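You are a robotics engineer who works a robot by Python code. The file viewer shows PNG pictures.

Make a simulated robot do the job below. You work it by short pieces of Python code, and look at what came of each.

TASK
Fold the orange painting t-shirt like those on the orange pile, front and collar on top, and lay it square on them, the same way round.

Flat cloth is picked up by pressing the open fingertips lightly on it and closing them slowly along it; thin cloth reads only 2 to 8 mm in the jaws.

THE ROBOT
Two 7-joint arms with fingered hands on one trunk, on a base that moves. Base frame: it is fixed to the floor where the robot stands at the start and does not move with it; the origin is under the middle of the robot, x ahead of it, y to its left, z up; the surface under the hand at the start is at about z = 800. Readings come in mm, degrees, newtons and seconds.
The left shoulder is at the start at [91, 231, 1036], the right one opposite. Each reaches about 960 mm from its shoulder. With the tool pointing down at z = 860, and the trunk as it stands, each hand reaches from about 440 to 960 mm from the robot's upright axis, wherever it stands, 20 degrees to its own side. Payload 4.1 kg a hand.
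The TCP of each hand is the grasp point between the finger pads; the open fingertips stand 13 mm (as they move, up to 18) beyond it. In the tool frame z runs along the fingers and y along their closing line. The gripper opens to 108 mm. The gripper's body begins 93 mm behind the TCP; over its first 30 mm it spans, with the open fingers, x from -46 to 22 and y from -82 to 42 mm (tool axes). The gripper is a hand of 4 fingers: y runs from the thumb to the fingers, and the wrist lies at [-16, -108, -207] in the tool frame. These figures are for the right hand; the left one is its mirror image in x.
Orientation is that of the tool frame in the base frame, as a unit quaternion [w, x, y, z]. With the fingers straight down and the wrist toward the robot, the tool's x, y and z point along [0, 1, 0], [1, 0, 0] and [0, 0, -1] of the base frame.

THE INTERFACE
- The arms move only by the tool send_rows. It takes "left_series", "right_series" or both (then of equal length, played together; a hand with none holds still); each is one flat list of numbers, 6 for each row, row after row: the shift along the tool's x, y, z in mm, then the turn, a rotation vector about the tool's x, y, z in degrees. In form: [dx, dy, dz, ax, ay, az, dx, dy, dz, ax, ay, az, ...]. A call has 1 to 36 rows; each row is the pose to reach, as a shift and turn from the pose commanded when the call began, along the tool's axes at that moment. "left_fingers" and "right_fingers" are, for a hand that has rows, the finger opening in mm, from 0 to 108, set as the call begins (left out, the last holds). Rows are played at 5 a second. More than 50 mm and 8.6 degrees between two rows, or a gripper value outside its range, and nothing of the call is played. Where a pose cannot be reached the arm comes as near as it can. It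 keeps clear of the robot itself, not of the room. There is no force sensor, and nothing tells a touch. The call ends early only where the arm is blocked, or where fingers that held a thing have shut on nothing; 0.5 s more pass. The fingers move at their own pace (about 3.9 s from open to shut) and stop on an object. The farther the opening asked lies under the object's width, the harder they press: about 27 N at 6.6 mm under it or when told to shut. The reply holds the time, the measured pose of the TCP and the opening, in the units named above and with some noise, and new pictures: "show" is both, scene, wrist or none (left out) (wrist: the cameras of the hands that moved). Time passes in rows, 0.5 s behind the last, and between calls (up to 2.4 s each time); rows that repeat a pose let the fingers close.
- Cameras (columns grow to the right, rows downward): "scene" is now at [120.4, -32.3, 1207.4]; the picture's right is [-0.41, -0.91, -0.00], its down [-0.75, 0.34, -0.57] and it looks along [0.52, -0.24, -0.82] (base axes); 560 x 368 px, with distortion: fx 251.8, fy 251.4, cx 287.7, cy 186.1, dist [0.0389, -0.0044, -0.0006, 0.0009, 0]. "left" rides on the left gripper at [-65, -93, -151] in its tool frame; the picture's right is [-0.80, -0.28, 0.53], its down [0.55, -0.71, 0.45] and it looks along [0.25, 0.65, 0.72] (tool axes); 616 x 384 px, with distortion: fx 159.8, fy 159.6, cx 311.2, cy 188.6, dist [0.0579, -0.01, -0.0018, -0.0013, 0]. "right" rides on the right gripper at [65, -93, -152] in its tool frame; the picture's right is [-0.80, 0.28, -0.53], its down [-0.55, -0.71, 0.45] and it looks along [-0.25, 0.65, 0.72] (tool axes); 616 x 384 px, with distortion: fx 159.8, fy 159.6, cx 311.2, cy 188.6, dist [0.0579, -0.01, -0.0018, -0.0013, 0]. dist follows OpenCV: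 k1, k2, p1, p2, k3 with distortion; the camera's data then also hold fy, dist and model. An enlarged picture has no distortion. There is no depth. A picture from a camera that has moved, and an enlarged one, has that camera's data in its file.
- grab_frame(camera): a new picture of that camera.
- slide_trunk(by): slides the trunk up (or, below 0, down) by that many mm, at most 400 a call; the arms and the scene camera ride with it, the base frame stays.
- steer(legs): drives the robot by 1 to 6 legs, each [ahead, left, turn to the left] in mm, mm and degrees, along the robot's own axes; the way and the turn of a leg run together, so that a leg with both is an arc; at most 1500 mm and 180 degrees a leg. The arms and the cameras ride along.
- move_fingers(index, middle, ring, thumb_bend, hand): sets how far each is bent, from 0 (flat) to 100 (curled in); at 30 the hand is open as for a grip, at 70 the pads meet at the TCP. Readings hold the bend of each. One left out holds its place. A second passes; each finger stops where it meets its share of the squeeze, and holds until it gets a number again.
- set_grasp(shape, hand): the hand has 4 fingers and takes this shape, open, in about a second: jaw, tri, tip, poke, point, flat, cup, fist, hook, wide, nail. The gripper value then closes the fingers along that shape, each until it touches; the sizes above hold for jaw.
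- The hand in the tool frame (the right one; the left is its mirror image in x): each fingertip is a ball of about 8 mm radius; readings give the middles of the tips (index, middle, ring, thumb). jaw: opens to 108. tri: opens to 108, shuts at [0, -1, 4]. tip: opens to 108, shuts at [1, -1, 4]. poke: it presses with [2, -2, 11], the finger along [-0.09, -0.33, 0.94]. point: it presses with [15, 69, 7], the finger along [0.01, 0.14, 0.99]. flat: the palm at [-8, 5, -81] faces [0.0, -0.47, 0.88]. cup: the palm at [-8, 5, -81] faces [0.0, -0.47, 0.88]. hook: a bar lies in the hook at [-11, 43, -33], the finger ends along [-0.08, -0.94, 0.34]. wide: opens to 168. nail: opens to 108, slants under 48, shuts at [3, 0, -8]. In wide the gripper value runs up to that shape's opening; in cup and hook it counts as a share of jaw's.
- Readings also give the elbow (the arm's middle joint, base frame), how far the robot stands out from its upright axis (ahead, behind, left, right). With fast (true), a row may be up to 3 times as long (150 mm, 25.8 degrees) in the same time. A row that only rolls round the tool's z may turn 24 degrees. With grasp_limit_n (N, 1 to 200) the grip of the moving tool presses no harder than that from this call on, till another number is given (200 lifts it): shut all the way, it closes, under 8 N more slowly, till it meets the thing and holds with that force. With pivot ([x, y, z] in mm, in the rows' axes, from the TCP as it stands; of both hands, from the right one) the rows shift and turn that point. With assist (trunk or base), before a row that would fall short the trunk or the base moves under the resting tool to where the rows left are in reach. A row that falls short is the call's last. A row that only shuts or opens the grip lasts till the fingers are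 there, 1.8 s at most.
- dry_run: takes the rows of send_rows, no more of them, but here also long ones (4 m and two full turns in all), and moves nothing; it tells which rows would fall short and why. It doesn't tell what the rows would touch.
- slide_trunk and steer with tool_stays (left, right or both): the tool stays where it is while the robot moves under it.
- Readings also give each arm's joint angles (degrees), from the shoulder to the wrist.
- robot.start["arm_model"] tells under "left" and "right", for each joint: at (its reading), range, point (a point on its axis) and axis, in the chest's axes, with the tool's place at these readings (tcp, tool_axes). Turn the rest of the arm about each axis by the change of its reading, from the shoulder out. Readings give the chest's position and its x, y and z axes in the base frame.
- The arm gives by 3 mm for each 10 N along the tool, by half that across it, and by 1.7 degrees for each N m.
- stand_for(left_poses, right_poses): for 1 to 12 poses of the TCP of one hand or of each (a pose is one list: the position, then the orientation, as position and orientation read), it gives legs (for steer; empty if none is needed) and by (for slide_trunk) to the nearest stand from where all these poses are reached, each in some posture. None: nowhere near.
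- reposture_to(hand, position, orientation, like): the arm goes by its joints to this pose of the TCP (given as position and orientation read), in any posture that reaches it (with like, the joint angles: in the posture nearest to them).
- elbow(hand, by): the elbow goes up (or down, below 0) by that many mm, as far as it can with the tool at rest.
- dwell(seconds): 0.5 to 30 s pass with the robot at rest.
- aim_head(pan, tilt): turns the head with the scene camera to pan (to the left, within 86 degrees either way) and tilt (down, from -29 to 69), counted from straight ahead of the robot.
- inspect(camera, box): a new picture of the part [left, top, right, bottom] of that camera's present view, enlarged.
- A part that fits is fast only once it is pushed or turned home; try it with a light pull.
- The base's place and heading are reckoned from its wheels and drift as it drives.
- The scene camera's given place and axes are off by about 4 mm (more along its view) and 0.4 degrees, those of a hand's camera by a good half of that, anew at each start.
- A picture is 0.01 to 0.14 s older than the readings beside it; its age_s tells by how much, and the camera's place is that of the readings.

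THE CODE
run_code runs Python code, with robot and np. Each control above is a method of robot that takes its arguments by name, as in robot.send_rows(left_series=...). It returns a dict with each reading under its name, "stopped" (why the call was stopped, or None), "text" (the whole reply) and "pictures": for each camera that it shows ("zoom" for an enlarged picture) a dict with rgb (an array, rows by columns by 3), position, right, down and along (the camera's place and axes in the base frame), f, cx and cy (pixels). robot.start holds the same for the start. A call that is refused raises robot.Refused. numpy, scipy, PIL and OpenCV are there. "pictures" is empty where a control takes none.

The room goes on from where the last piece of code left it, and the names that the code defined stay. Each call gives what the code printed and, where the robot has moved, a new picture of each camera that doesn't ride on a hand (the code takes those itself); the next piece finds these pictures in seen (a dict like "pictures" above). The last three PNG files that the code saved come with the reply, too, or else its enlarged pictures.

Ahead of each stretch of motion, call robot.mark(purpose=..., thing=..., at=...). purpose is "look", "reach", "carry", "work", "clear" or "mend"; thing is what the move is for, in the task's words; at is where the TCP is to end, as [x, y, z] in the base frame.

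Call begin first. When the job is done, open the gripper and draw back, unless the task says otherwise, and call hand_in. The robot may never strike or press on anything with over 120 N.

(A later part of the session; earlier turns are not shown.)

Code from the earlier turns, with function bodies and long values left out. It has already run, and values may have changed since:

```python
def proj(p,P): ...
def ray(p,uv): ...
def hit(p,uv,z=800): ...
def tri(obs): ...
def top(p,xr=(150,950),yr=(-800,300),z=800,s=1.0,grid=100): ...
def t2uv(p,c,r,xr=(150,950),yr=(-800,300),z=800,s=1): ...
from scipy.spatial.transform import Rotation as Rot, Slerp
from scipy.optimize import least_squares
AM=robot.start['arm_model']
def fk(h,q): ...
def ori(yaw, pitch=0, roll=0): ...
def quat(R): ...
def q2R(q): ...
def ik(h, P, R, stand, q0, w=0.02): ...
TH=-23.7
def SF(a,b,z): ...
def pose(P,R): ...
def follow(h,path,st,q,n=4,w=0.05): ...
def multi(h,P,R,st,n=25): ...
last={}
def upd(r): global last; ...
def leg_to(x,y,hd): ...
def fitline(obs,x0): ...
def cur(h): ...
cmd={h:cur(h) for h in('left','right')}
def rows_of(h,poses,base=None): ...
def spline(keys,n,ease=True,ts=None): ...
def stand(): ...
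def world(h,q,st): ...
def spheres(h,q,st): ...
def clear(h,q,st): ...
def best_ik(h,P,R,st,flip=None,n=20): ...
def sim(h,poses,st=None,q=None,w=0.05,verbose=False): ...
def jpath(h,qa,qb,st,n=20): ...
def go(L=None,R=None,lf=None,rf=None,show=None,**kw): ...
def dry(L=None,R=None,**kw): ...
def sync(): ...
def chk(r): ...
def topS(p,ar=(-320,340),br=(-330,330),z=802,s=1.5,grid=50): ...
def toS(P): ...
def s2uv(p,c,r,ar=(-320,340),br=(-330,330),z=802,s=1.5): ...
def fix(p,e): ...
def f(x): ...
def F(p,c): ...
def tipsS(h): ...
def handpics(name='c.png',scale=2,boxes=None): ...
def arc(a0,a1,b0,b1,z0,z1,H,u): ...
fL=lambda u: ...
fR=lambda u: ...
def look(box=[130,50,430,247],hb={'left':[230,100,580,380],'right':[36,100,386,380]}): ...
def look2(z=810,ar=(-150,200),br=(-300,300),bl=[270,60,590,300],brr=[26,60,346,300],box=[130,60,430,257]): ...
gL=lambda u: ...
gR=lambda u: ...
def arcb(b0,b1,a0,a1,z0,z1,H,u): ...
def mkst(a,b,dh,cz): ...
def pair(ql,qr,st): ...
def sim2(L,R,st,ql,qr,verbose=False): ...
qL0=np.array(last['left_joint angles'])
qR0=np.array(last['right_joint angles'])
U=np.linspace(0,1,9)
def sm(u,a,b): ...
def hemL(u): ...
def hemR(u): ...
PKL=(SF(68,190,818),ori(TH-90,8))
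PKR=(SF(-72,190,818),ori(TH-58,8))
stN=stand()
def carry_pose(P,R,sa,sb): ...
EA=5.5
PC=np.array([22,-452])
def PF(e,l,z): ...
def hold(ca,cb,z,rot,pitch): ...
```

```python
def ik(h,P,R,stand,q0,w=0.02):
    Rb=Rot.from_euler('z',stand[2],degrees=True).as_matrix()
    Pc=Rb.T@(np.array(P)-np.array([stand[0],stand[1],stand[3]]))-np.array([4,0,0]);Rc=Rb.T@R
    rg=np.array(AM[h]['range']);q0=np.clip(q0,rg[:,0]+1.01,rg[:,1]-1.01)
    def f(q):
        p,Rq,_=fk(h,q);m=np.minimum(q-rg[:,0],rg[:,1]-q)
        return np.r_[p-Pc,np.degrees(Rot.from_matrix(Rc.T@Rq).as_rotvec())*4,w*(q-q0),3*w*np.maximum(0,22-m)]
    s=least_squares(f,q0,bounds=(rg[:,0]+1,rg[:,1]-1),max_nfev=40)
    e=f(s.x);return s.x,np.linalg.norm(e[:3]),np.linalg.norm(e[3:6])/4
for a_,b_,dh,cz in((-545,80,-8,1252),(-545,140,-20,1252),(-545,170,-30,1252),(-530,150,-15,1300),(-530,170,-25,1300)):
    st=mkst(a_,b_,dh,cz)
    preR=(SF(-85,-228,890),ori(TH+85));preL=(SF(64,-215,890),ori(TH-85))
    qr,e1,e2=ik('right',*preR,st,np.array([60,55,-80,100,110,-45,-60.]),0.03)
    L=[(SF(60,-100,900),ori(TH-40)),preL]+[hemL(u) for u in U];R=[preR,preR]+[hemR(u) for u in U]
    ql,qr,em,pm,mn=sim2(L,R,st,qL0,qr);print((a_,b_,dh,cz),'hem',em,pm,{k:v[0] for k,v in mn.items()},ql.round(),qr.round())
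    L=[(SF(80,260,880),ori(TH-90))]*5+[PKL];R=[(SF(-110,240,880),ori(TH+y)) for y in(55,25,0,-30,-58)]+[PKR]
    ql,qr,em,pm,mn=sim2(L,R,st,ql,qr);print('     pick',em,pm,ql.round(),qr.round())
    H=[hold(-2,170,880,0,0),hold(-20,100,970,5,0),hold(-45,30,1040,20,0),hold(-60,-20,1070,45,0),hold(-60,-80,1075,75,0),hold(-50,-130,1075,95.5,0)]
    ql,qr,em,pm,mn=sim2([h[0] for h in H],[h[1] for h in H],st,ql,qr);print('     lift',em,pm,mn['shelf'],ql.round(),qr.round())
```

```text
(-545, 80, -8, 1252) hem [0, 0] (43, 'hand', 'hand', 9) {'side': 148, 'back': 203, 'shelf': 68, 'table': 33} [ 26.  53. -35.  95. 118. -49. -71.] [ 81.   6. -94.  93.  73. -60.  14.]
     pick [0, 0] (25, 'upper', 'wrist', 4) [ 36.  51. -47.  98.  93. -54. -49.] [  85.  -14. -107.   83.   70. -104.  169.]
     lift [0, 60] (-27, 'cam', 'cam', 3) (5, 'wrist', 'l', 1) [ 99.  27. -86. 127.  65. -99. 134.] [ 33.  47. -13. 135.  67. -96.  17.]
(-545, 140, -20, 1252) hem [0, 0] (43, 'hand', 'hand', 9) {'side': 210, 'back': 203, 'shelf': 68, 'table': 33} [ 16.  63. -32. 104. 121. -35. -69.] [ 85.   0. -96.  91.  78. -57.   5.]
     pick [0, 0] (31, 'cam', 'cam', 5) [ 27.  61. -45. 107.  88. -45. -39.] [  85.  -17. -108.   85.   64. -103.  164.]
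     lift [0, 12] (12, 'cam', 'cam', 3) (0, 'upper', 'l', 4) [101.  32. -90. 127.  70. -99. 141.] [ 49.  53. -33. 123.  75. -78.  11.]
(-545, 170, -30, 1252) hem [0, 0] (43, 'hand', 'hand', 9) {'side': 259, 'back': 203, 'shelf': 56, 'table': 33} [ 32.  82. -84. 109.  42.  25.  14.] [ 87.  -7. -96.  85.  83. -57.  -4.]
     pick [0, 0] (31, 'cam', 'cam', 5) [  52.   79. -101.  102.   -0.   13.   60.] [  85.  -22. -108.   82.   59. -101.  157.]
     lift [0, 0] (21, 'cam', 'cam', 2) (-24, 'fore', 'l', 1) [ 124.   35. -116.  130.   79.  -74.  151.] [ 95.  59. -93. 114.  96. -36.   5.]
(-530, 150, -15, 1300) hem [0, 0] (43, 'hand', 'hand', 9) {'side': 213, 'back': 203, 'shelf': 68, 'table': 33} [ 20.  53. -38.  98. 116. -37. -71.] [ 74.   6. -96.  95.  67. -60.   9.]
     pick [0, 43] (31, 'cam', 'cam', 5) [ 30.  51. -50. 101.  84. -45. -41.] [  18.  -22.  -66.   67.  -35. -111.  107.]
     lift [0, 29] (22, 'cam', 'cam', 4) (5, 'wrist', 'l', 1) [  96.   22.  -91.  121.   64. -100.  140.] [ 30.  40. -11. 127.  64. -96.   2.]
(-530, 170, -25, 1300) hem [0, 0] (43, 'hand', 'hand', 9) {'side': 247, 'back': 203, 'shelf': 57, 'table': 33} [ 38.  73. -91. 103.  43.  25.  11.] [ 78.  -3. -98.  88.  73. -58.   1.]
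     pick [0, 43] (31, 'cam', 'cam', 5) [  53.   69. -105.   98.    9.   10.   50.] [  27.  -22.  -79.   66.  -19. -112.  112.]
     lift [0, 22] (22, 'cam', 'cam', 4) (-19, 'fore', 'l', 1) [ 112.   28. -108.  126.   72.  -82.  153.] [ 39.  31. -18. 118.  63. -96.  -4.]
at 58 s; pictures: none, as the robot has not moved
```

```python
def hold(ca,cb,z,rot,pitch,y0=-44,y1=36):
    t=np.radians(rot);d=np.array([np.cos(t),np.sin(t)])
    l=np.array([ca,cb])+70*d;r=np.array([ca,cb])-70*d
    return (SF(*l,z),ori(TH-90+rot*0.9,pitch)),(SF(*r,z),ori(TH+y0+(y1-y0)*rot/95.5,pitch))
PKR=(SF(-66,195,818),ori(TH-44,8))
for a_,b_,dh,cz in((-545,100,-12,1252),(-545,140,-20,1252),(-545,120,-15,1200),(-570,130,-18,1220)):
    st=mkst(a_,b_,dh,cz)
    preR=(SF(-85,-228,890),ori(TH+85));preL=(SF(64,-215,890),ori(TH-85))
    qr,e1,e2=ik('right',*preR,st,np.array([60,55,-80,100,110,-45,-60.]),0.03)
    L=[(SF(60,-100,900),ori(TH-40)),preL]+[hemL(u) for u in U];R=[preR,preR]+[hemR(u) for u in U]
    ql,qr,em,pm,mn=sim2(L,R,st,qL0,qr);print((a_,b_,dh,cz),'hem',em,pm,{k:v[0] for k,v in mn.items()},ql.round(),qr.round())
    L=[(SF(80,260,880),ori(TH-90))]*5+[PKL];R=[(SF(-110,240,880),ori(TH+y)) for y in(55,25,0,-25,-44)]+[PKR]
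    ql,qr,em,pm,mn=sim2(L,R,st,ql,qr);print('     pick',em,pm,ql.round(),qr.round())
    H=[hold(-2,160,880,0,10),hold(-15,90,960,5,15),hold(-35,20,1030,20,15),hold(-45,-40,1065,45,15),hold(-40,-100,1070,75,15),hold(-30,-150,1070,95.5,15)]
    ql,qr,em,pm,mn=sim2([h[0] for h in H],[h[1] for h in H],st,ql,qr);print('     lift',em,pm,mn['shelf'],ql.round(),qr.round())
    for a2,b2,d2 in((-590,-130,-15),):
        s2=mkst(a2,b2,d2,cz)
        H=[hold(-90,-460,1070,95.5,10),hold(-80,-459,1030,95.5,0),hold(0,-450,980,95.5,-10),hold(88,-443,865,95.5,-25),hold(160,-436,862,95.5,0)]
        o=sim2([h[0] for h in H],[h[1] for h in H],s2,ql,qr);print('        place',(a2,b2,d2),o[2],o[3],o[4]['side'],o[4]['shelf'],o[0].round(),o[1].round())
```

```text
(-545, 100, -12, 1252) hem [0, 0] (43, 'hand', 'hand', 9) {'side': 167, 'back': 203, 'shelf': 68, 'table': 33} [ 23.  56. -34.  98. 119. -44. -70.] [ 82.   4. -95.  93.  75. -59.  12.]
     pick [0, 0] (33, 'upper', 'wrist', 4) [ 33.  55. -47. 101.  92. -51. -46.] [  84.  -12. -109.   89.   58. -101.  159.]
     lift [0, 12] (57, 'cam', 'cam', 5) (38, 'upper', 'l', 5) [  90.   24.  -88.  127.   42. -110.  126.] [ 27.  27.   2. 131.  58. -97.  -3.]
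        place (-590, -130, -15) [0, 0] (-11, 'cam', 'cam', 3) (13, 'upper', 'r', 1) (76, 'wrist', 'r', 3) [ 78.  14. -96.  63.  47. -61.  96.] [ 59.  20. -28.  44.  63. -62. -37.]
(-545, 140, -20, 1252) hem [0, 0] (43, 'hand', 'hand', 9) {'side': 210, 'back': 203, 'shelf': 68, 'table': 33} [ 16.  63. -32. 104. 121. -35. -69.] [ 85.   0. -96.  91.  78. -57.   5.]
     pick [0, 0] (38, 'upper', 'wrist', 4) [ 27.  61. -45. 107.  88. -45. -39.] [  84.  -14. -110.   90.   54.  -99.  155.]
     lift [0, 18] (57, 'cam', 'cam', 3) (20, 'upper', 'l', 5) [  93.   28.  -91.  127.   47. -110.  133.] [  98.   74. -120.  111.   -8.    7.  101.]
        place (-590, -130, -15) [0, 0] (-11, 'cam', 'cam', 3) (-56, 'upper', 'r', 0) (76, 'wrist', 'r', 3) [ 78.  14. -97.  63.  48. -61.  96.] [  73.   28. -110.   23.  -16.   43.  108.]
(-545, 120, -15, 1200) hem [0, 0] (43, 'hand', 'hand', 9) {'side': 182, 'back': 203, 'shelf': 68, 'table': 33} [ 22.  63. -32. 107. 118. -40. -61.] [ 90.   6. -94.  97.  82. -58.  11.]
     pick [0, 0] (22, 'upper', 'wrist', 4) [ 34.  61. -45. 109.  92. -50. -37.] [  94.  -10. -107.   97.   64.  -99.  161.]
     lift [0, 56] (37, 'cam', 'cam', 3) (45, 'upper', 'l', 5) [ 104.   28.  -91.  128.   55. -103.  132.] [ 35.  45.  -7. 128.  70. -84.   6.]
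        place (-590, -130, -15) [0, 0] (-11, 'cam', 'cam', 3) (-24, 'upper', 'r', 0) (76, 'wrist', 'r', 3) [ 83.  18. -96.  69.  52. -64.  96.] [ 60.  25. -32.  53.  66. -66. -30.]
(-570, 130, -18, 1220) hem [0, 0] (43, 'hand', 'hand', 9) {'side': 205, 'back': 203, 'shelf': 68, 'table': 33} [ 20.  61. -29. 102. 118. -42. -64.] [ 89.   1. -95.  89.  84. -57.   3.]
     pick [0, 0] (31, 'upper', 'wrist', 4) [ 32.  59. -42. 104.  92. -50. -41.] [  90.  -12. -108.   90.   59.  -97.  154.]
     lift [0, 7] (57, 'cam', 'cam', 5) (47, 'wrist', 'l', 2) [  96.   30.  -89.  125.   49. -106.  128.] [ 106.   74. -125.  111.   -0.    7.   99.]
        place (-590, -130, -15) [0, 0] (-11, 'cam', 'cam', 3) (-51, 'upper', 'r', 0) (76, 'wrist', 'r', 3) [ 81.  16. -96.  67.  50. -63.  96.] [  76.   32. -108.   30.  -21.   42.  113.]
at 58 s; pictures: none, as the robot has not moved
```

```python
robot.mark(purpose='clear',thing='side flaps of the orange t-shirt',at=[float(v) for v in SF(-110,-225,925)])
pr=spline([cmd['right'],(SF(-2,-233,832),ori(TH,0)),(SF(-22,-233,850),ori(TH+2,0)),(SF(-110,-225,925),ori(TH+12,0))],12,ts=[0,0.3,0.5,1])
pl=spline([cmd['left'],(SF(66,124,865),ori(TH-4,0)),(SF(-80,70,925),ori(TH-35,0))],12,ts=[0,0.3,1])
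print(sim2(pl,pr,stand(),last['left_joint angles'],last['right_joint angles']))
if dry(L=pl,R=pr):
    r=go(L=pl,R=pr)
    R4=robot.grab_frame(camera='right')['pictures']['right']
    zs=robot.inspect(camera='scene',box=[170,110,400,261])['pictures']['zoom']
    topS(F(zs,'scene'),ar=(-200,150),br=(-300,300),z=807,s=2).save('a.png')
    topS(F(R4,'right'),ar=(-200,150),br=(-300,300),z=807,s=2).save('b.png')
```

```text
(array([ 67.0499694 ,  49.88091592, -83.51575967, 110.83492272,
        42.38321649, -49.69606128,  57.1669363 ]), array([  46.03270715,   59.81369982,  -47.36065036,  104.76921184,
       -129.49869956,   63.41457548, -139.26209012]), [0, 0], (184, 'cam', 'cam', 0), {'side': (139, 'upper', 'r', 11), 'back': (199, 'knuckle', 'l', 0), 'shelf': (164, 'wrist', 'l', 4), 'table': (47, 'knuckle', 'r', 0)})
every row is in reach
left pos [443.4 -80.7 926.1] err [-0.5  0.5  1.1] ang 0.4 w 27.1 q [ 66  50 -82 112  41 -51  58] chest 1252.4
right pos [ 296.4 -339.9  925.6] err [-1.4 -0.6  0.6] ang 0.1 w 28.3 q [  46   61  -47  106 -130   64 -139] chest 1252.4
at 61 s; pictures: scene, a.png, b.png
```

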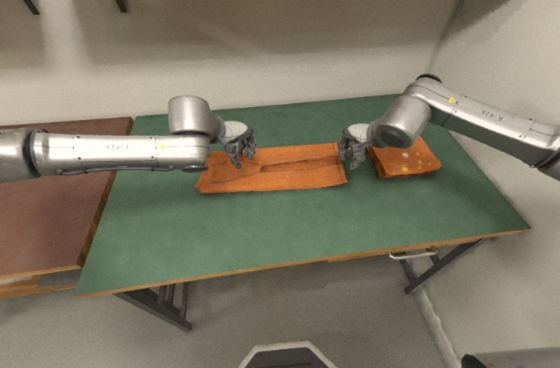

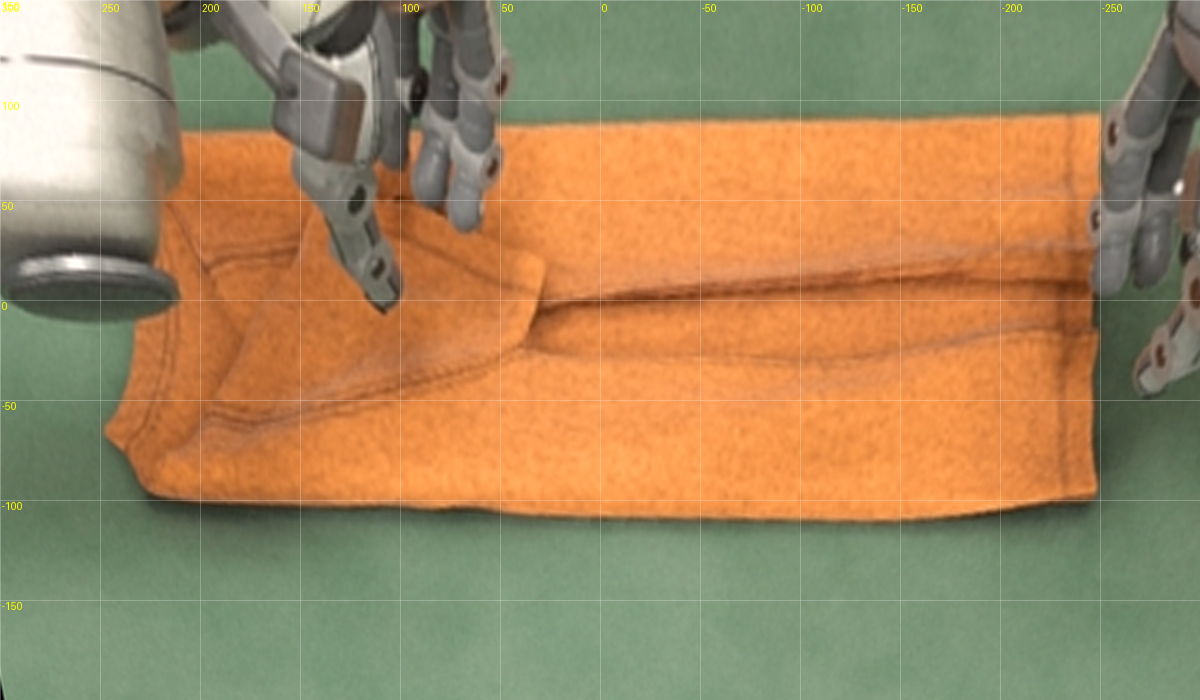

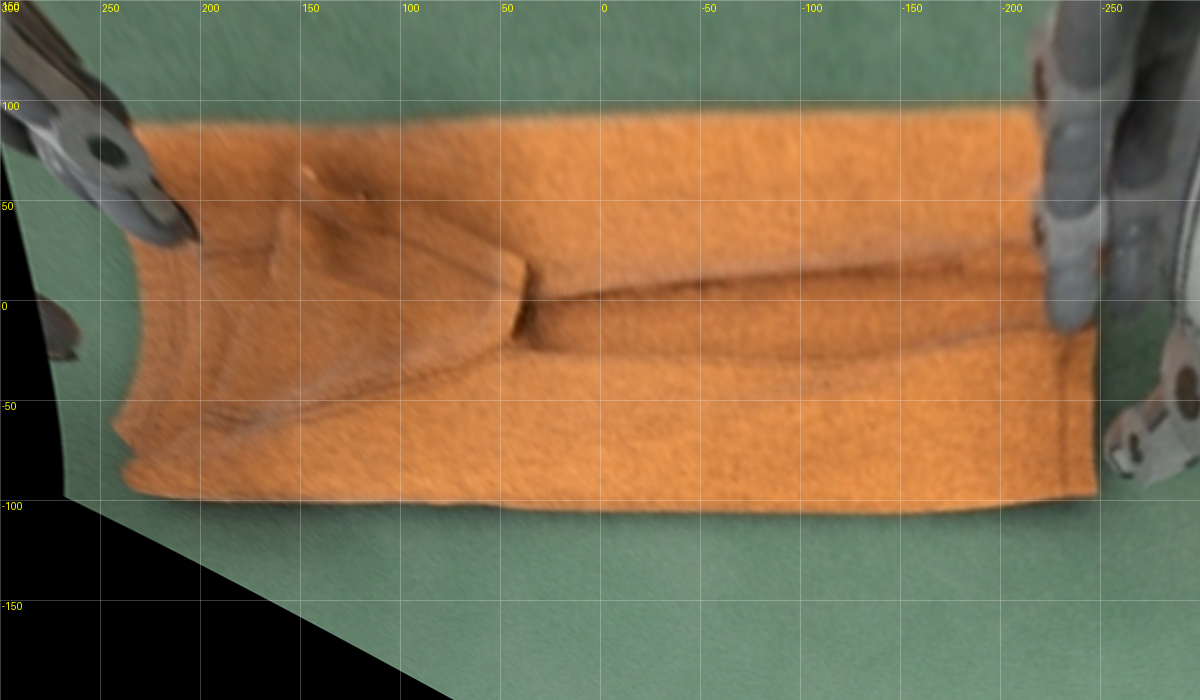

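```python
stN=stand();stH=mkst(-560,120,-15,stN[3])
preR=(SF(-85,-225,920),ori(TH+85))
P,R=carry_pose(*preR,stH,stN);print(toS(P).round())
qr,e1,e2=ik('right',P,R,stN,np.array([55,58,-68,105,105,-50,-58.]),0.03);print(qr.round(),e1,e2)
qR=np.array(last['right_joint angles']);qL=np.array(last['left_joint angles'])
for t in np.linspace(0,1,11):
    q=qR+(qr-qR)*t;print(round(t,1),toS(world('right',q,stN)[0]).round(),{k:v[0] for k,v in clear('right',q,stN).items()},pair(qL,q,stN))
print('left after steer',toS(carry_pose(*cmd['left'],stN,stH)[0]).round(),clear('left',qL,stH))
```

```text
[-179. -217.  920.]
[ 58.  66. -66. 110. 110. -57. -56.] 0.001997273116179198 0.0002522464626009697
0.0 [-115. -227.  930.] {'side': 135, 'back': 404, 'shelf': 293, 'table': 147} (202, 'cam', 'cam')
0.1 [-163. -129.  978.] {'side': 135, 'back': 438, 'shelf': 291, 'table': 178} (159, 'knuckle', 'knuckle')
0.2 [-186.  -64. 1066.] {'side': 135, 'back': 455, 'shelf': 271, 'table': 235} (125, 'cam', 'knuckle')
0.3 [-167.  -42. 1164.] {'side': 134, 'back': 447, 'shelf': 234, 'table': 299} (118, 'cam', 'knuckle')
0.4 [-111.  -60. 1236.] {'side': 134, 'back': 416, 'shelf': 185, 'table': 312} (156, 'cam', 'knuckle')
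0.5 [ -35. -106. 1256.] {'side': 134, 'back': 373, 'shelf': 140, 'table': 317} (188, 'hand', 'knuckle')
0.6 [  29. -160. 1216.] {'side': 133, 'back': 336, 'shelf': 122, 'table': 321} (205, 'hand', 'knuckle')
0.7 [  53. -206. 1129.] {'side': 133, 'back': 324, 'shelf': 154, 'table': 280} (208, 'knuckle', 'knuckle')
0.8 [  21. -231. 1028.] {'side': 133, 'back': 348, 'shelf': 202, 'table': 213} (194, 'knuckle', 'knuckle')
0.9 [ -63. -232.  949.] {'side': 132, 'back': 407, 'shelf': 223, 'table': 158} (187, 'knuckle', 'knuckle')
1.0 [-179. -217.  920.] {'side': 132, 'back': 451, 'shelf': 222, 'table': 137} (199, 'knuckle', 'knuckle')
left after steer [ 83.  28. 925.] {'side': (677, 'knuckle'), 'back': (198, 'knuckle'), 'shelf': (75, 'wrist'), 'table': (148, 'knuckle')}
at 61 s; pictures: none, as the robot has not moved
```

```python
robot.mark(purpose='reach',thing='hem corners of the orange t-shirt',at=[float(v) for v in SF(-80,-228,816)])
try:
    r=chk(robot.reposture_to(hand='right',position=[float(v) for v in P],orientation=quat(R),like=[float(v) for v in qr]));sync()
    print(r['text'])
    ok=True
except robot.Refused as e:
    print('refused',e);ok=False
if ok:
    print(clear('right',last['right_joint angles'],stand()),clear('right',last['right_joint angles'],stH))
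```

```text
clock: 65.7
left_position: [443.7, -81.3, 925.8]
left_orientation: [0.001, 0.962, 0.271, 0.002]
left_gripper_width: 27.1
left_shape: jaw
left_bend: [60.0, 59.0, 59.0, 60.0]
left_fingertips: [[-8.4, 22.3, 3.5], [9.5, 21.4, 5.2], [28.4, 21.0, 0.3], [1.4, -23.2, 3.0]]
left_joint angles: [67.0, 50.3, -83.4, 112.2, 40.9, -50.5, 58.5]
left_elbow: [376.0, 358.0, 1197.0]
right_position: [237.5, -305.0, 919.6]
right_orientation: [0.0, 0.123, 0.992, 0.001]
right_gripper_width: 28.3
right_shape: jaw
right_bend: [60.0, 60.0, 59.0, 59.0]
right_fingertips: [[9.1, 22.3, 3.9], [-10.2, 20.7, 3.9], [-26.4, 22.0, 0.9], [-0.9, -21.9, 3.6]]
right_joint angles: [56.9, 66.3, -64.6, 111.2, 109.1, -57.4, -54.6]
right_elbow: [-97.0, -508.0, 1211.0]
trunk travel left (down, up): [-759.0, 181.0]
robot x, y, heading: [-176.4, 111.3, -24.1]
stands out: [710.0, 290.0, 520.0, 610.0]
chest position: [-169.4, 110.4, 1252.5]
chest axes: [[0.9129, -0.4081, -0.0044], [0.4081, 0.9129, 0.0006], [0.0038, -0.0024, 1.0]]
head pan, tilt: [-5.0, 52.0]
{'side': (128, 'upper'), 'back': (457, 'wrist'), 'shelf': (225, 'wrist'), 'table': (142, 'knuckle')} {'side': (186, 'upper'), 'back': (391, 'hand'), 'shelf': (173, 'wrist'), 'table': (142, 'knuckle')}
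at 66 s; pictures: scene
```

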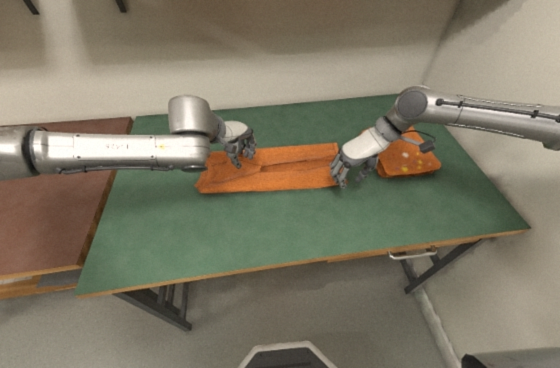

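```python
lg=leg_to(stH[0],stH[1],stH[2]);print(lg)
r=chk(robot.steer(legs=[lg]));sync()
print(toS(last['robot x, y, heading']),toS(cmd['left'][0]),toS(cmd['right'][0]))
zs=robot.inspect(camera='scene',box=[130,110,430,307])['pictures']['zoom']
L5=robot.grab_frame(camera='left')['pictures']['left'];R5=robot.grab_frame(camera='right')['pictures']['right']
topS(F(zs,'scene'),ar=(-170,150),br=(-330,300),z=807,s=2).save('a.png')
topS(F(L5,'left'),ar=(-170,150),br=(-330,300),z=807,s=2).save('b.png')
topS(F(R5,'right'),ar=(-170,150),br=(-330,300),z=807,s=2).save('c.png')
```

```text
[147.79087342078802, 144.45055429809378, -14.600000000000001]
[-553.77772603  130.29938662  -38.6       ] [ 85.91580992  34.65650886 926.1       ] [ -81.04461764 -219.15900609  920.1       ]
at 68 s; pictures: scene, a.png, b.png, c.png
```

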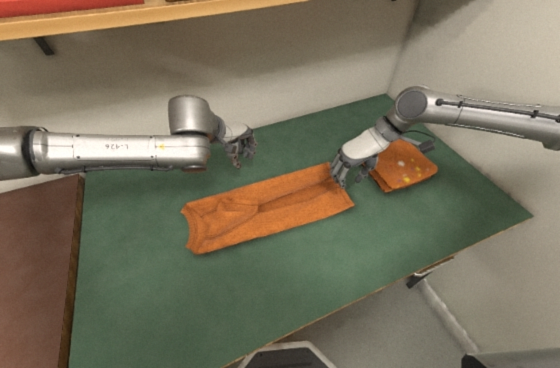

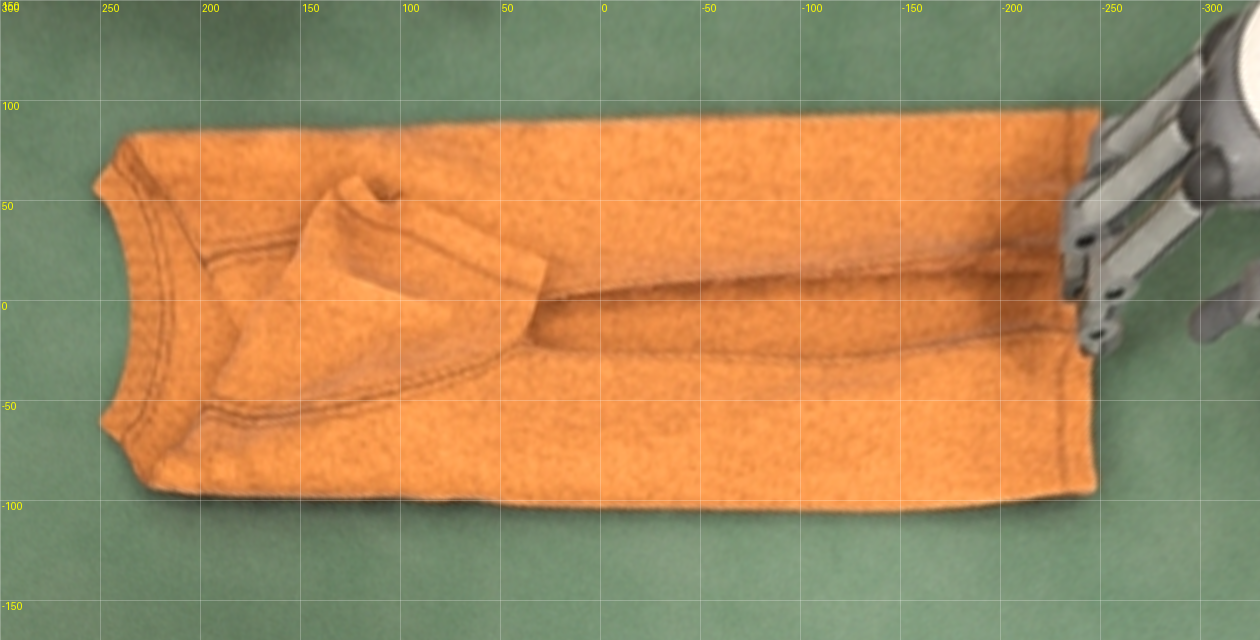

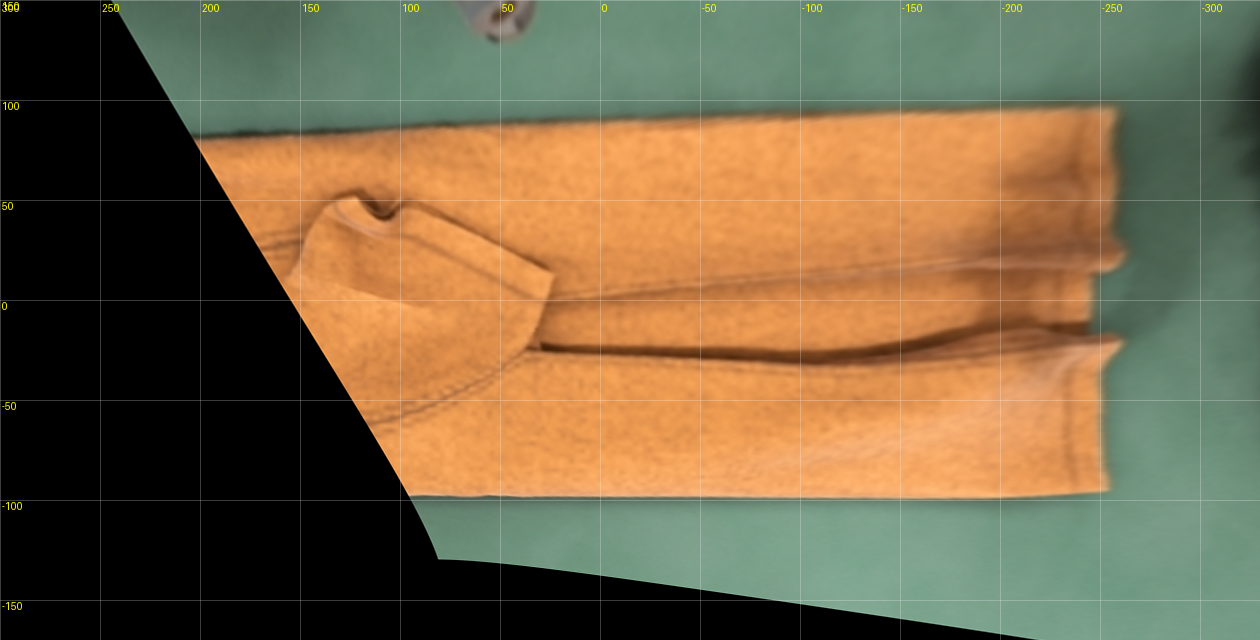

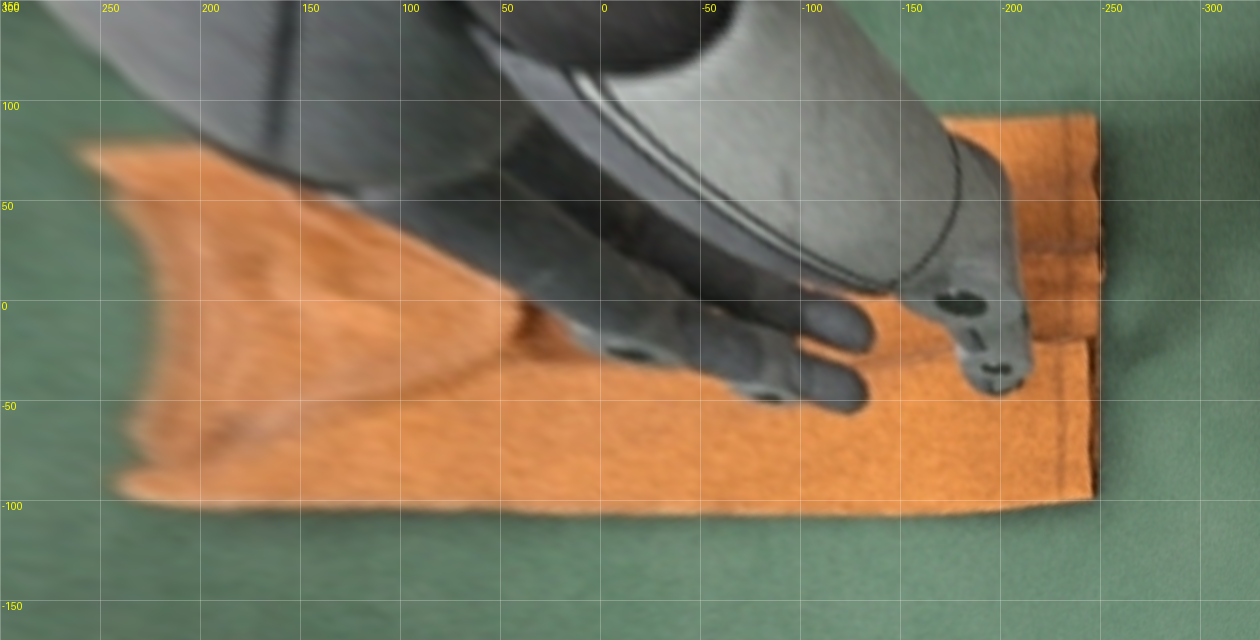

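```python
hl0=(SF(70,-226,814),ori(TH-85,-2));hr0=(SF(-76,-226,814.5),ori(TH+85,5))
pl=spline([cmd['left'],(SF(73,-200,885),ori(TH-80,-1)),(SF(70,-226,845),hl0[1]),hl0],15,ts=[0,0.6,0.8,1])
pr=spline([cmd['right'],(SF(-77,-226,850),hr0[1]),hr0],15,ts=[0,0.7,1])
def hemL(u):return (arcb(-208,196,68,56,816,846,178,u),ori(TH-85,-2+32*sm(u,0,0.55)))
def hemR(u):return (arcb(-198,202,-74,-82,816,846,178,u),ori(TH+85,5-30*sm(u,0,0.8)))
print(sim2(pl,pr,stand(),last['left_joint angles'],last['right_joint angles']))
uu=np.linspace(0,1,19)[1:]
if dry(L=pl+[hemL(u) for u in uu],R=pr+[hemR(u) for u in uu]):
    r=go(L=pl,R=pr,lf=46,rf=46)
    for h in('left','right'):print(h,tipsS(h))
    handpics()
```

```text
(array([ 73.79363456,   2.05517793, -82.94254935,  47.63345218,
        87.98258749, -38.39278335, -14.53771959]), array([ 47.98351929,  58.44470769, -64.8948561 ,  96.64403725,
       111.79195547, -54.86377643, -70.61346596]), [0, 0], (58, 'hand', 'hand', 11), {'side': (197, 'upper', 'r', 0), 'back': (193, 'knuckle', 'l', 0), 'shelf': (60, 'upper', 'l', 3), 'table': (29, 'knuckle', 'l', 14)})
every row is in reach
left pos [ 462.3 -414.1  814.4] err [ 0.  -1.5  0.4] ang 0.2 w 43.3 q [ 75   4 -85  51  88 -37 -11] chest 1252.7
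right pos [ 328.1 -353.9  816.3] err [-0.5 -0.   1.8] ang 0.3 w 44.7 q [ 48  59 -64  99 110 -54 -68] chest 1252.7
left [[  64.2 -257.7  809. ]
 [  82.4 -255.7  809.5]
 [ 101.  -255.   813.5]
 [  70.2 -195.7  812.1]]
right [[ -82.9 -194.9  815. ]
 [ -63.  -196.1  814.5]
 [ -47.2 -196.1  819. ]
 [ -76.  -257.1  810.9]]
at 71 s; pictures: scene, c.png
```

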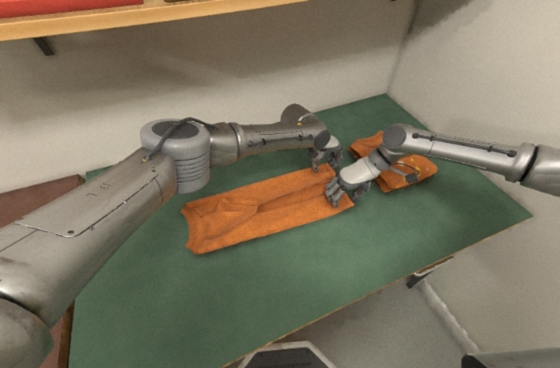

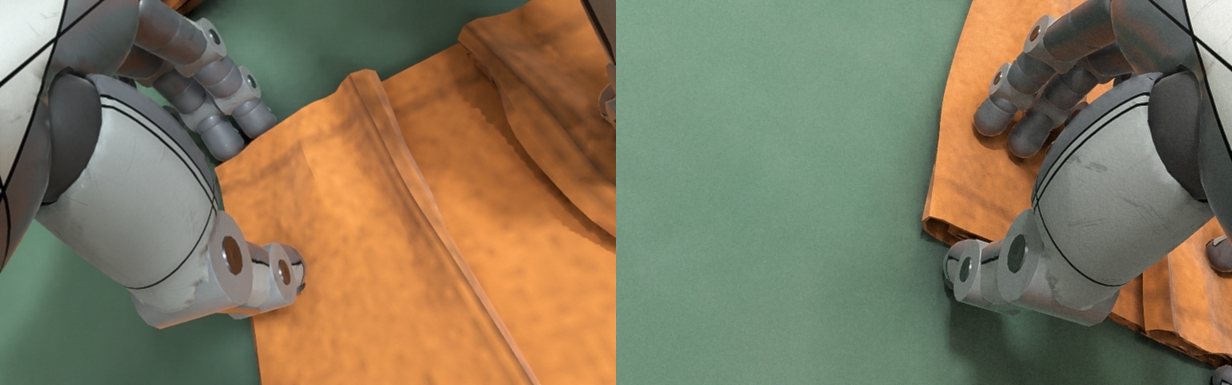

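```python
robot.mark(purpose='work',thing='pinch the hem of the orange t-shirt',at=[float(v) for v in SF(68,-208,812)])
pl=[(SF(70-1.5*min(1,(i+1)/8),-226+17*min(1,(i+1)/8),811.5),hl0[1]) for i in range(10)]
pr=[(SF(-76+2*min(1,(i+1)/8),-226+28*min(1,(i+1)/8),813.5),hr0[1]) for i in range(10)]
r=go(L=pl,R=pr,lf=0,rf=0)
for h in('left','right'):print(h,last[h+'_bend'],'\n',tipsS(h))
handpics();
```

```text
left pos [ 468.7 -397.8  814.1] err [ 1.  -1.4  2.6] ang 0.3 w 0.0 q [ 75   8 -88  57  86 -35  -7] chest 1252.6
right pos [ 342.1 -330.5  816.4] err [ 0.4 -1.4  2.9] ang 0.4 w 0.0 q [ 49  57 -66 101 108 -52 -64] chest 1252.6
left [70.0, 71.0, 72.0, 64.0] 
 [[  61.2 -212.5  810.2]
 [  80.2 -211.   808.5]
 [  96.5 -207.5  813. ]
 [  68.5 -194.7  811.8]]
right [71.0, 71.0, 72.0, 66.0] 
 [[ -82.1 -197.6  812.5]
 [ -63.5 -197.5  812.4]
 [ -45.7 -200.5  816.4]
 [ -74.3 -215.   811.5]]
at 75 s; pictures: scene, c.png
```

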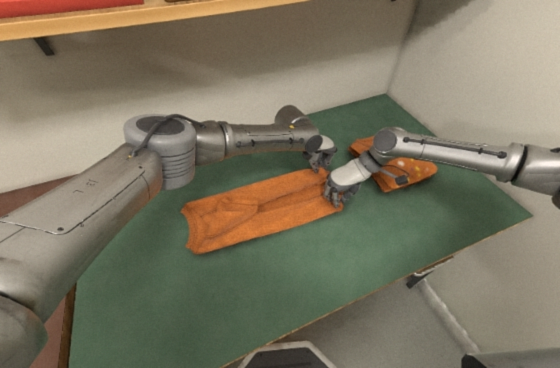

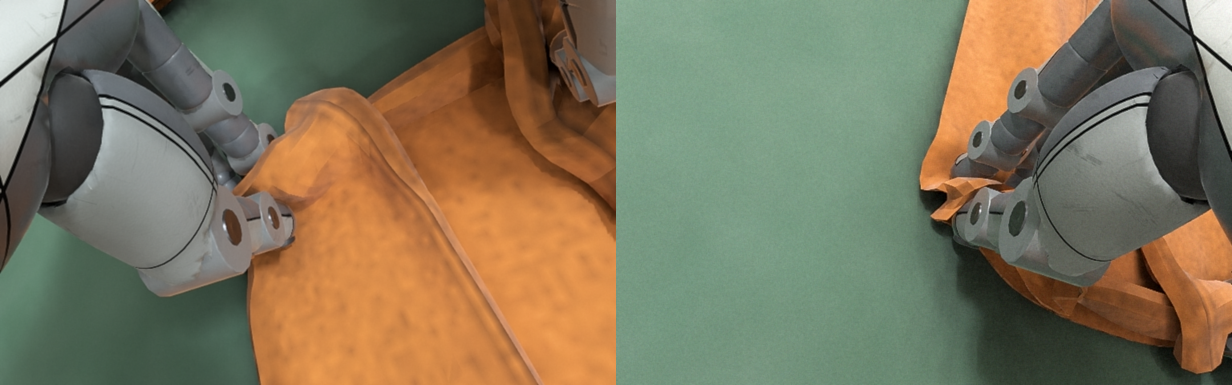

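```python
def hemL(u):return (arcb(-209,190,68.5,61,815,846,172,u),ori(TH-85,-2+32*sm(u,0,0.55)))
def hemR(u):return (arcb(-198,200,-74,-81,816,846,172,u),ori(TH+85,5-30*sm(u,0,0.8)))
uu=np.linspace(0,1,31)[1:]
print(sim2([hemL(u) for u in uu],[hemR(u) for u in uu],stand(),last['left_joint angles'],last['right_joint angles']))
robot.mark(purpose='work',thing='fold the hem of the orange t-shirt up to its shoulders',at=[float(v) for v in hemL(1)[0]])
if dry(L=[hemL(u) for u in uu],R=[hemR(u) for u in uu]):
    r=go(L=[hemL(u) for u in uu[:26]],R=[hemR(u) for u in uu[:26]])
    print(toS(cur('left')[0]),toS(cur('right')[0]))
    Z=look2(z=810,ar=(-170,150),br=(-150,300),box=[130,130,380,294],bl=[200,60,616,380],brr=[0,60,416,380])
```

```text
(array([ 28.66019116,  60.96696463, -44.83366651,  99.73757785,
       126.18254885, -34.34633431, -71.69853308]), array([ 76.68956905,   5.41677207, -89.23651317,  94.00876854,
        71.5559606 , -65.65328537,   5.98728992]), [0, 0], (44, 'hand', 'hand', 24), {'side': (212, 'upper', 'r', 2), 'back': (205, 'wrist', 'l', 26), 'shelf': (64, 'upper', 'l', 15), 'table': (45, 'knuckle', 'r', 29)})
every row is in reach
left pos [610.6 -56.  907. ] err [0.7 0.2 0.2] ang 0.2 w 0.0 q [ 37  66 -50 108 124 -28 -60] chest 1252.4
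right pos [485.2  11.  906.2] err [ 1.3  0.9 -0.7] ang 0.2 w 0.0 q [ 82  12 -85 102  76 -69   8] chest 1252.4
[ 62.50791649 160.12985473 907.        ] [-79.24667375 171.07499729 906.2       ]
at 83 s; pictures: scene, a.png, b.png, c.png
```

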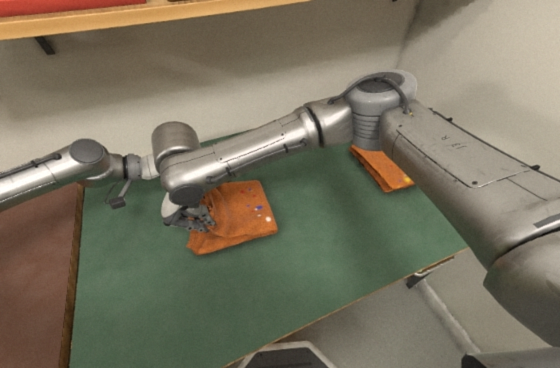

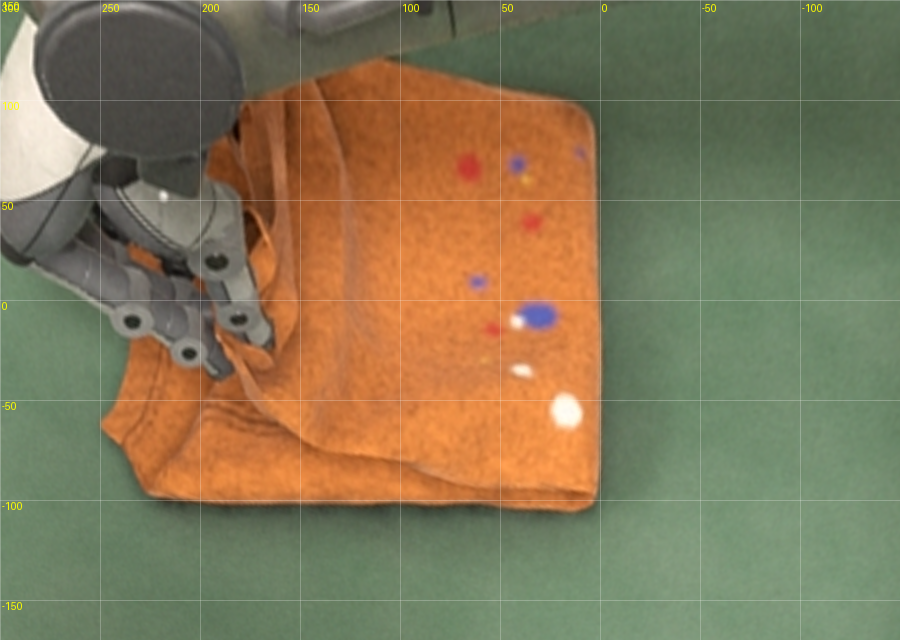

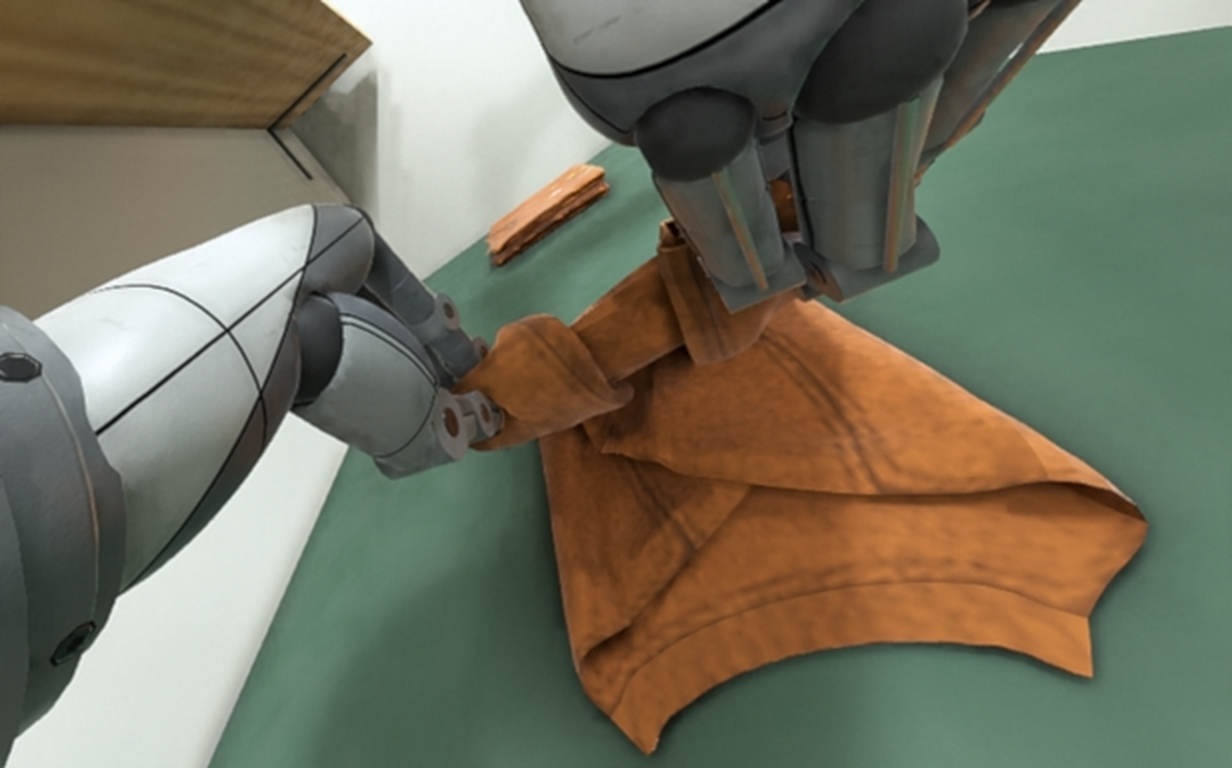

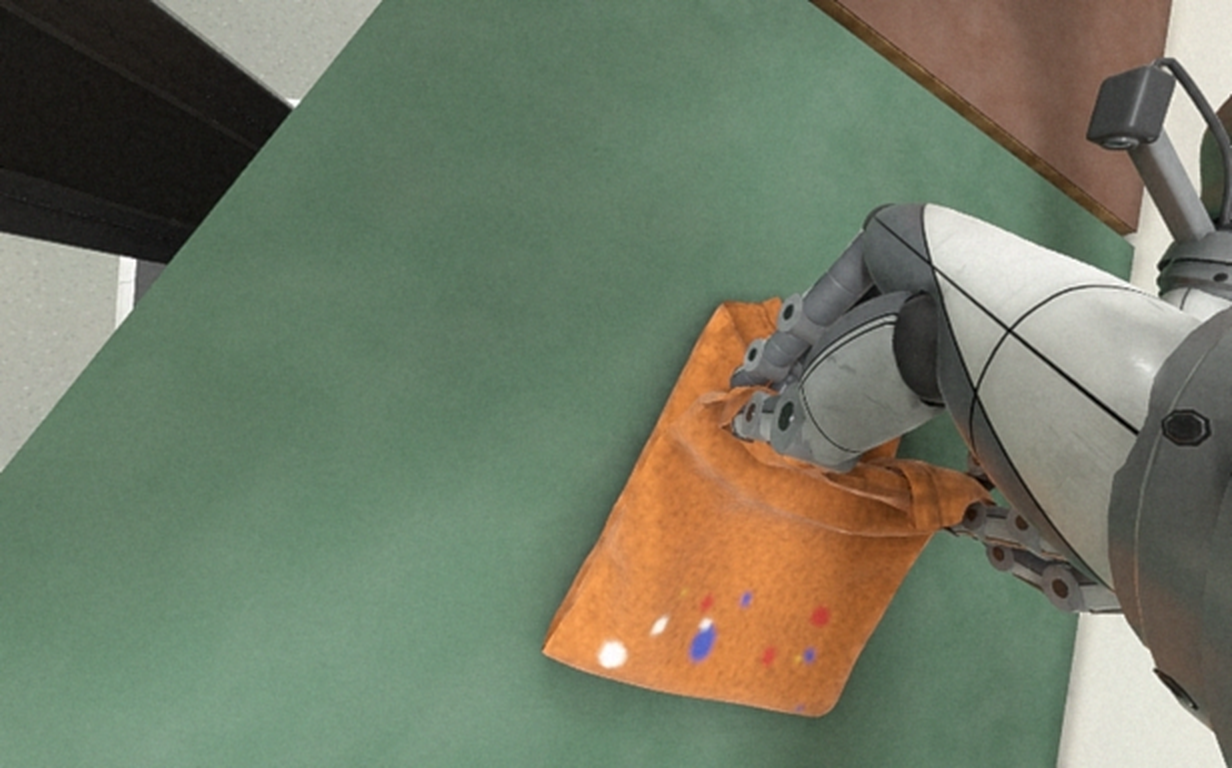

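```python
pl=spline([cmd['left'],(SF(61,183,868),ori(TH-85,30)),(SF(61,191,844),ori(TH-85,30))],6)
pr=spline([cmd['right'],(SF(-81,193,868),ori(TH+85,-25)),(SF(-81,201,844),ori(TH+85,-25))],6)
r=go(L=pl,R=pr)
robot.mark(purpose='clear',thing='hem of the orange t-shirt',at=[float(v) for v in SF(61,205,846)])
pl=spline([cmd['left'],(SF(61,195,846),ori(TH-85,24)),(SF(61,208,847),ori(TH-85,14))],8)
pr=spline([cmd['right'],(SF(-81,204,846),ori(TH+85,-20)),(SF(-81,216,847),ori(TH+85,-12))],8)
r=go(L=pl,R=pr,lf=40,rf=40)
print(tipsS('left'),tipsS('right'))
Z=look2(z=820,ar=(-170,150),br=(-150,330),box=[130,130,380,294],bl=[200,110,616,380],brr=[100,110,416,380])
```

```text
left pos [622.2 -26.7 843.7] err [ 0.6  0.4 -0.3] ang 0.2 w 0.0 q [ 29  62 -45 100 128 -34 -73] chest 1252.3
right pos [496.5  38.7 843. ] err [ 0.9 -0.4 -1. ] ang 0.2 w 0.0 q [ 77   5 -90  94  71 -65   7] chest 1252.3
left pos [628.9 -11.3 846.9] err [ 0.4  0.3 -0.1] ang 0.2 w 40.9 q [ 45  69 -66 108 107 -27 -46] chest 1252.3
right pos [502.3  52.7 846.2] err [ 0.6 -0.1 -0.8] ang 0.3 w 39.5 q [ 72  10 -87  99  66 -56   6] chest 1252.3
[[ 56.1 179.6 850.1]
 [ 73.2 182.5 849.4]
 [ 91.3 184.3 853.8]
 [ 61.  235.1 837.2]] [[-86.9 242.6 835.7]
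 [-68.  242.1 836.6]
 [-50.7 241.5 840.5]
 [-81.  187.4 849.5]]
at 88 s; pictures: scene, a.png, b.png, c.png
```

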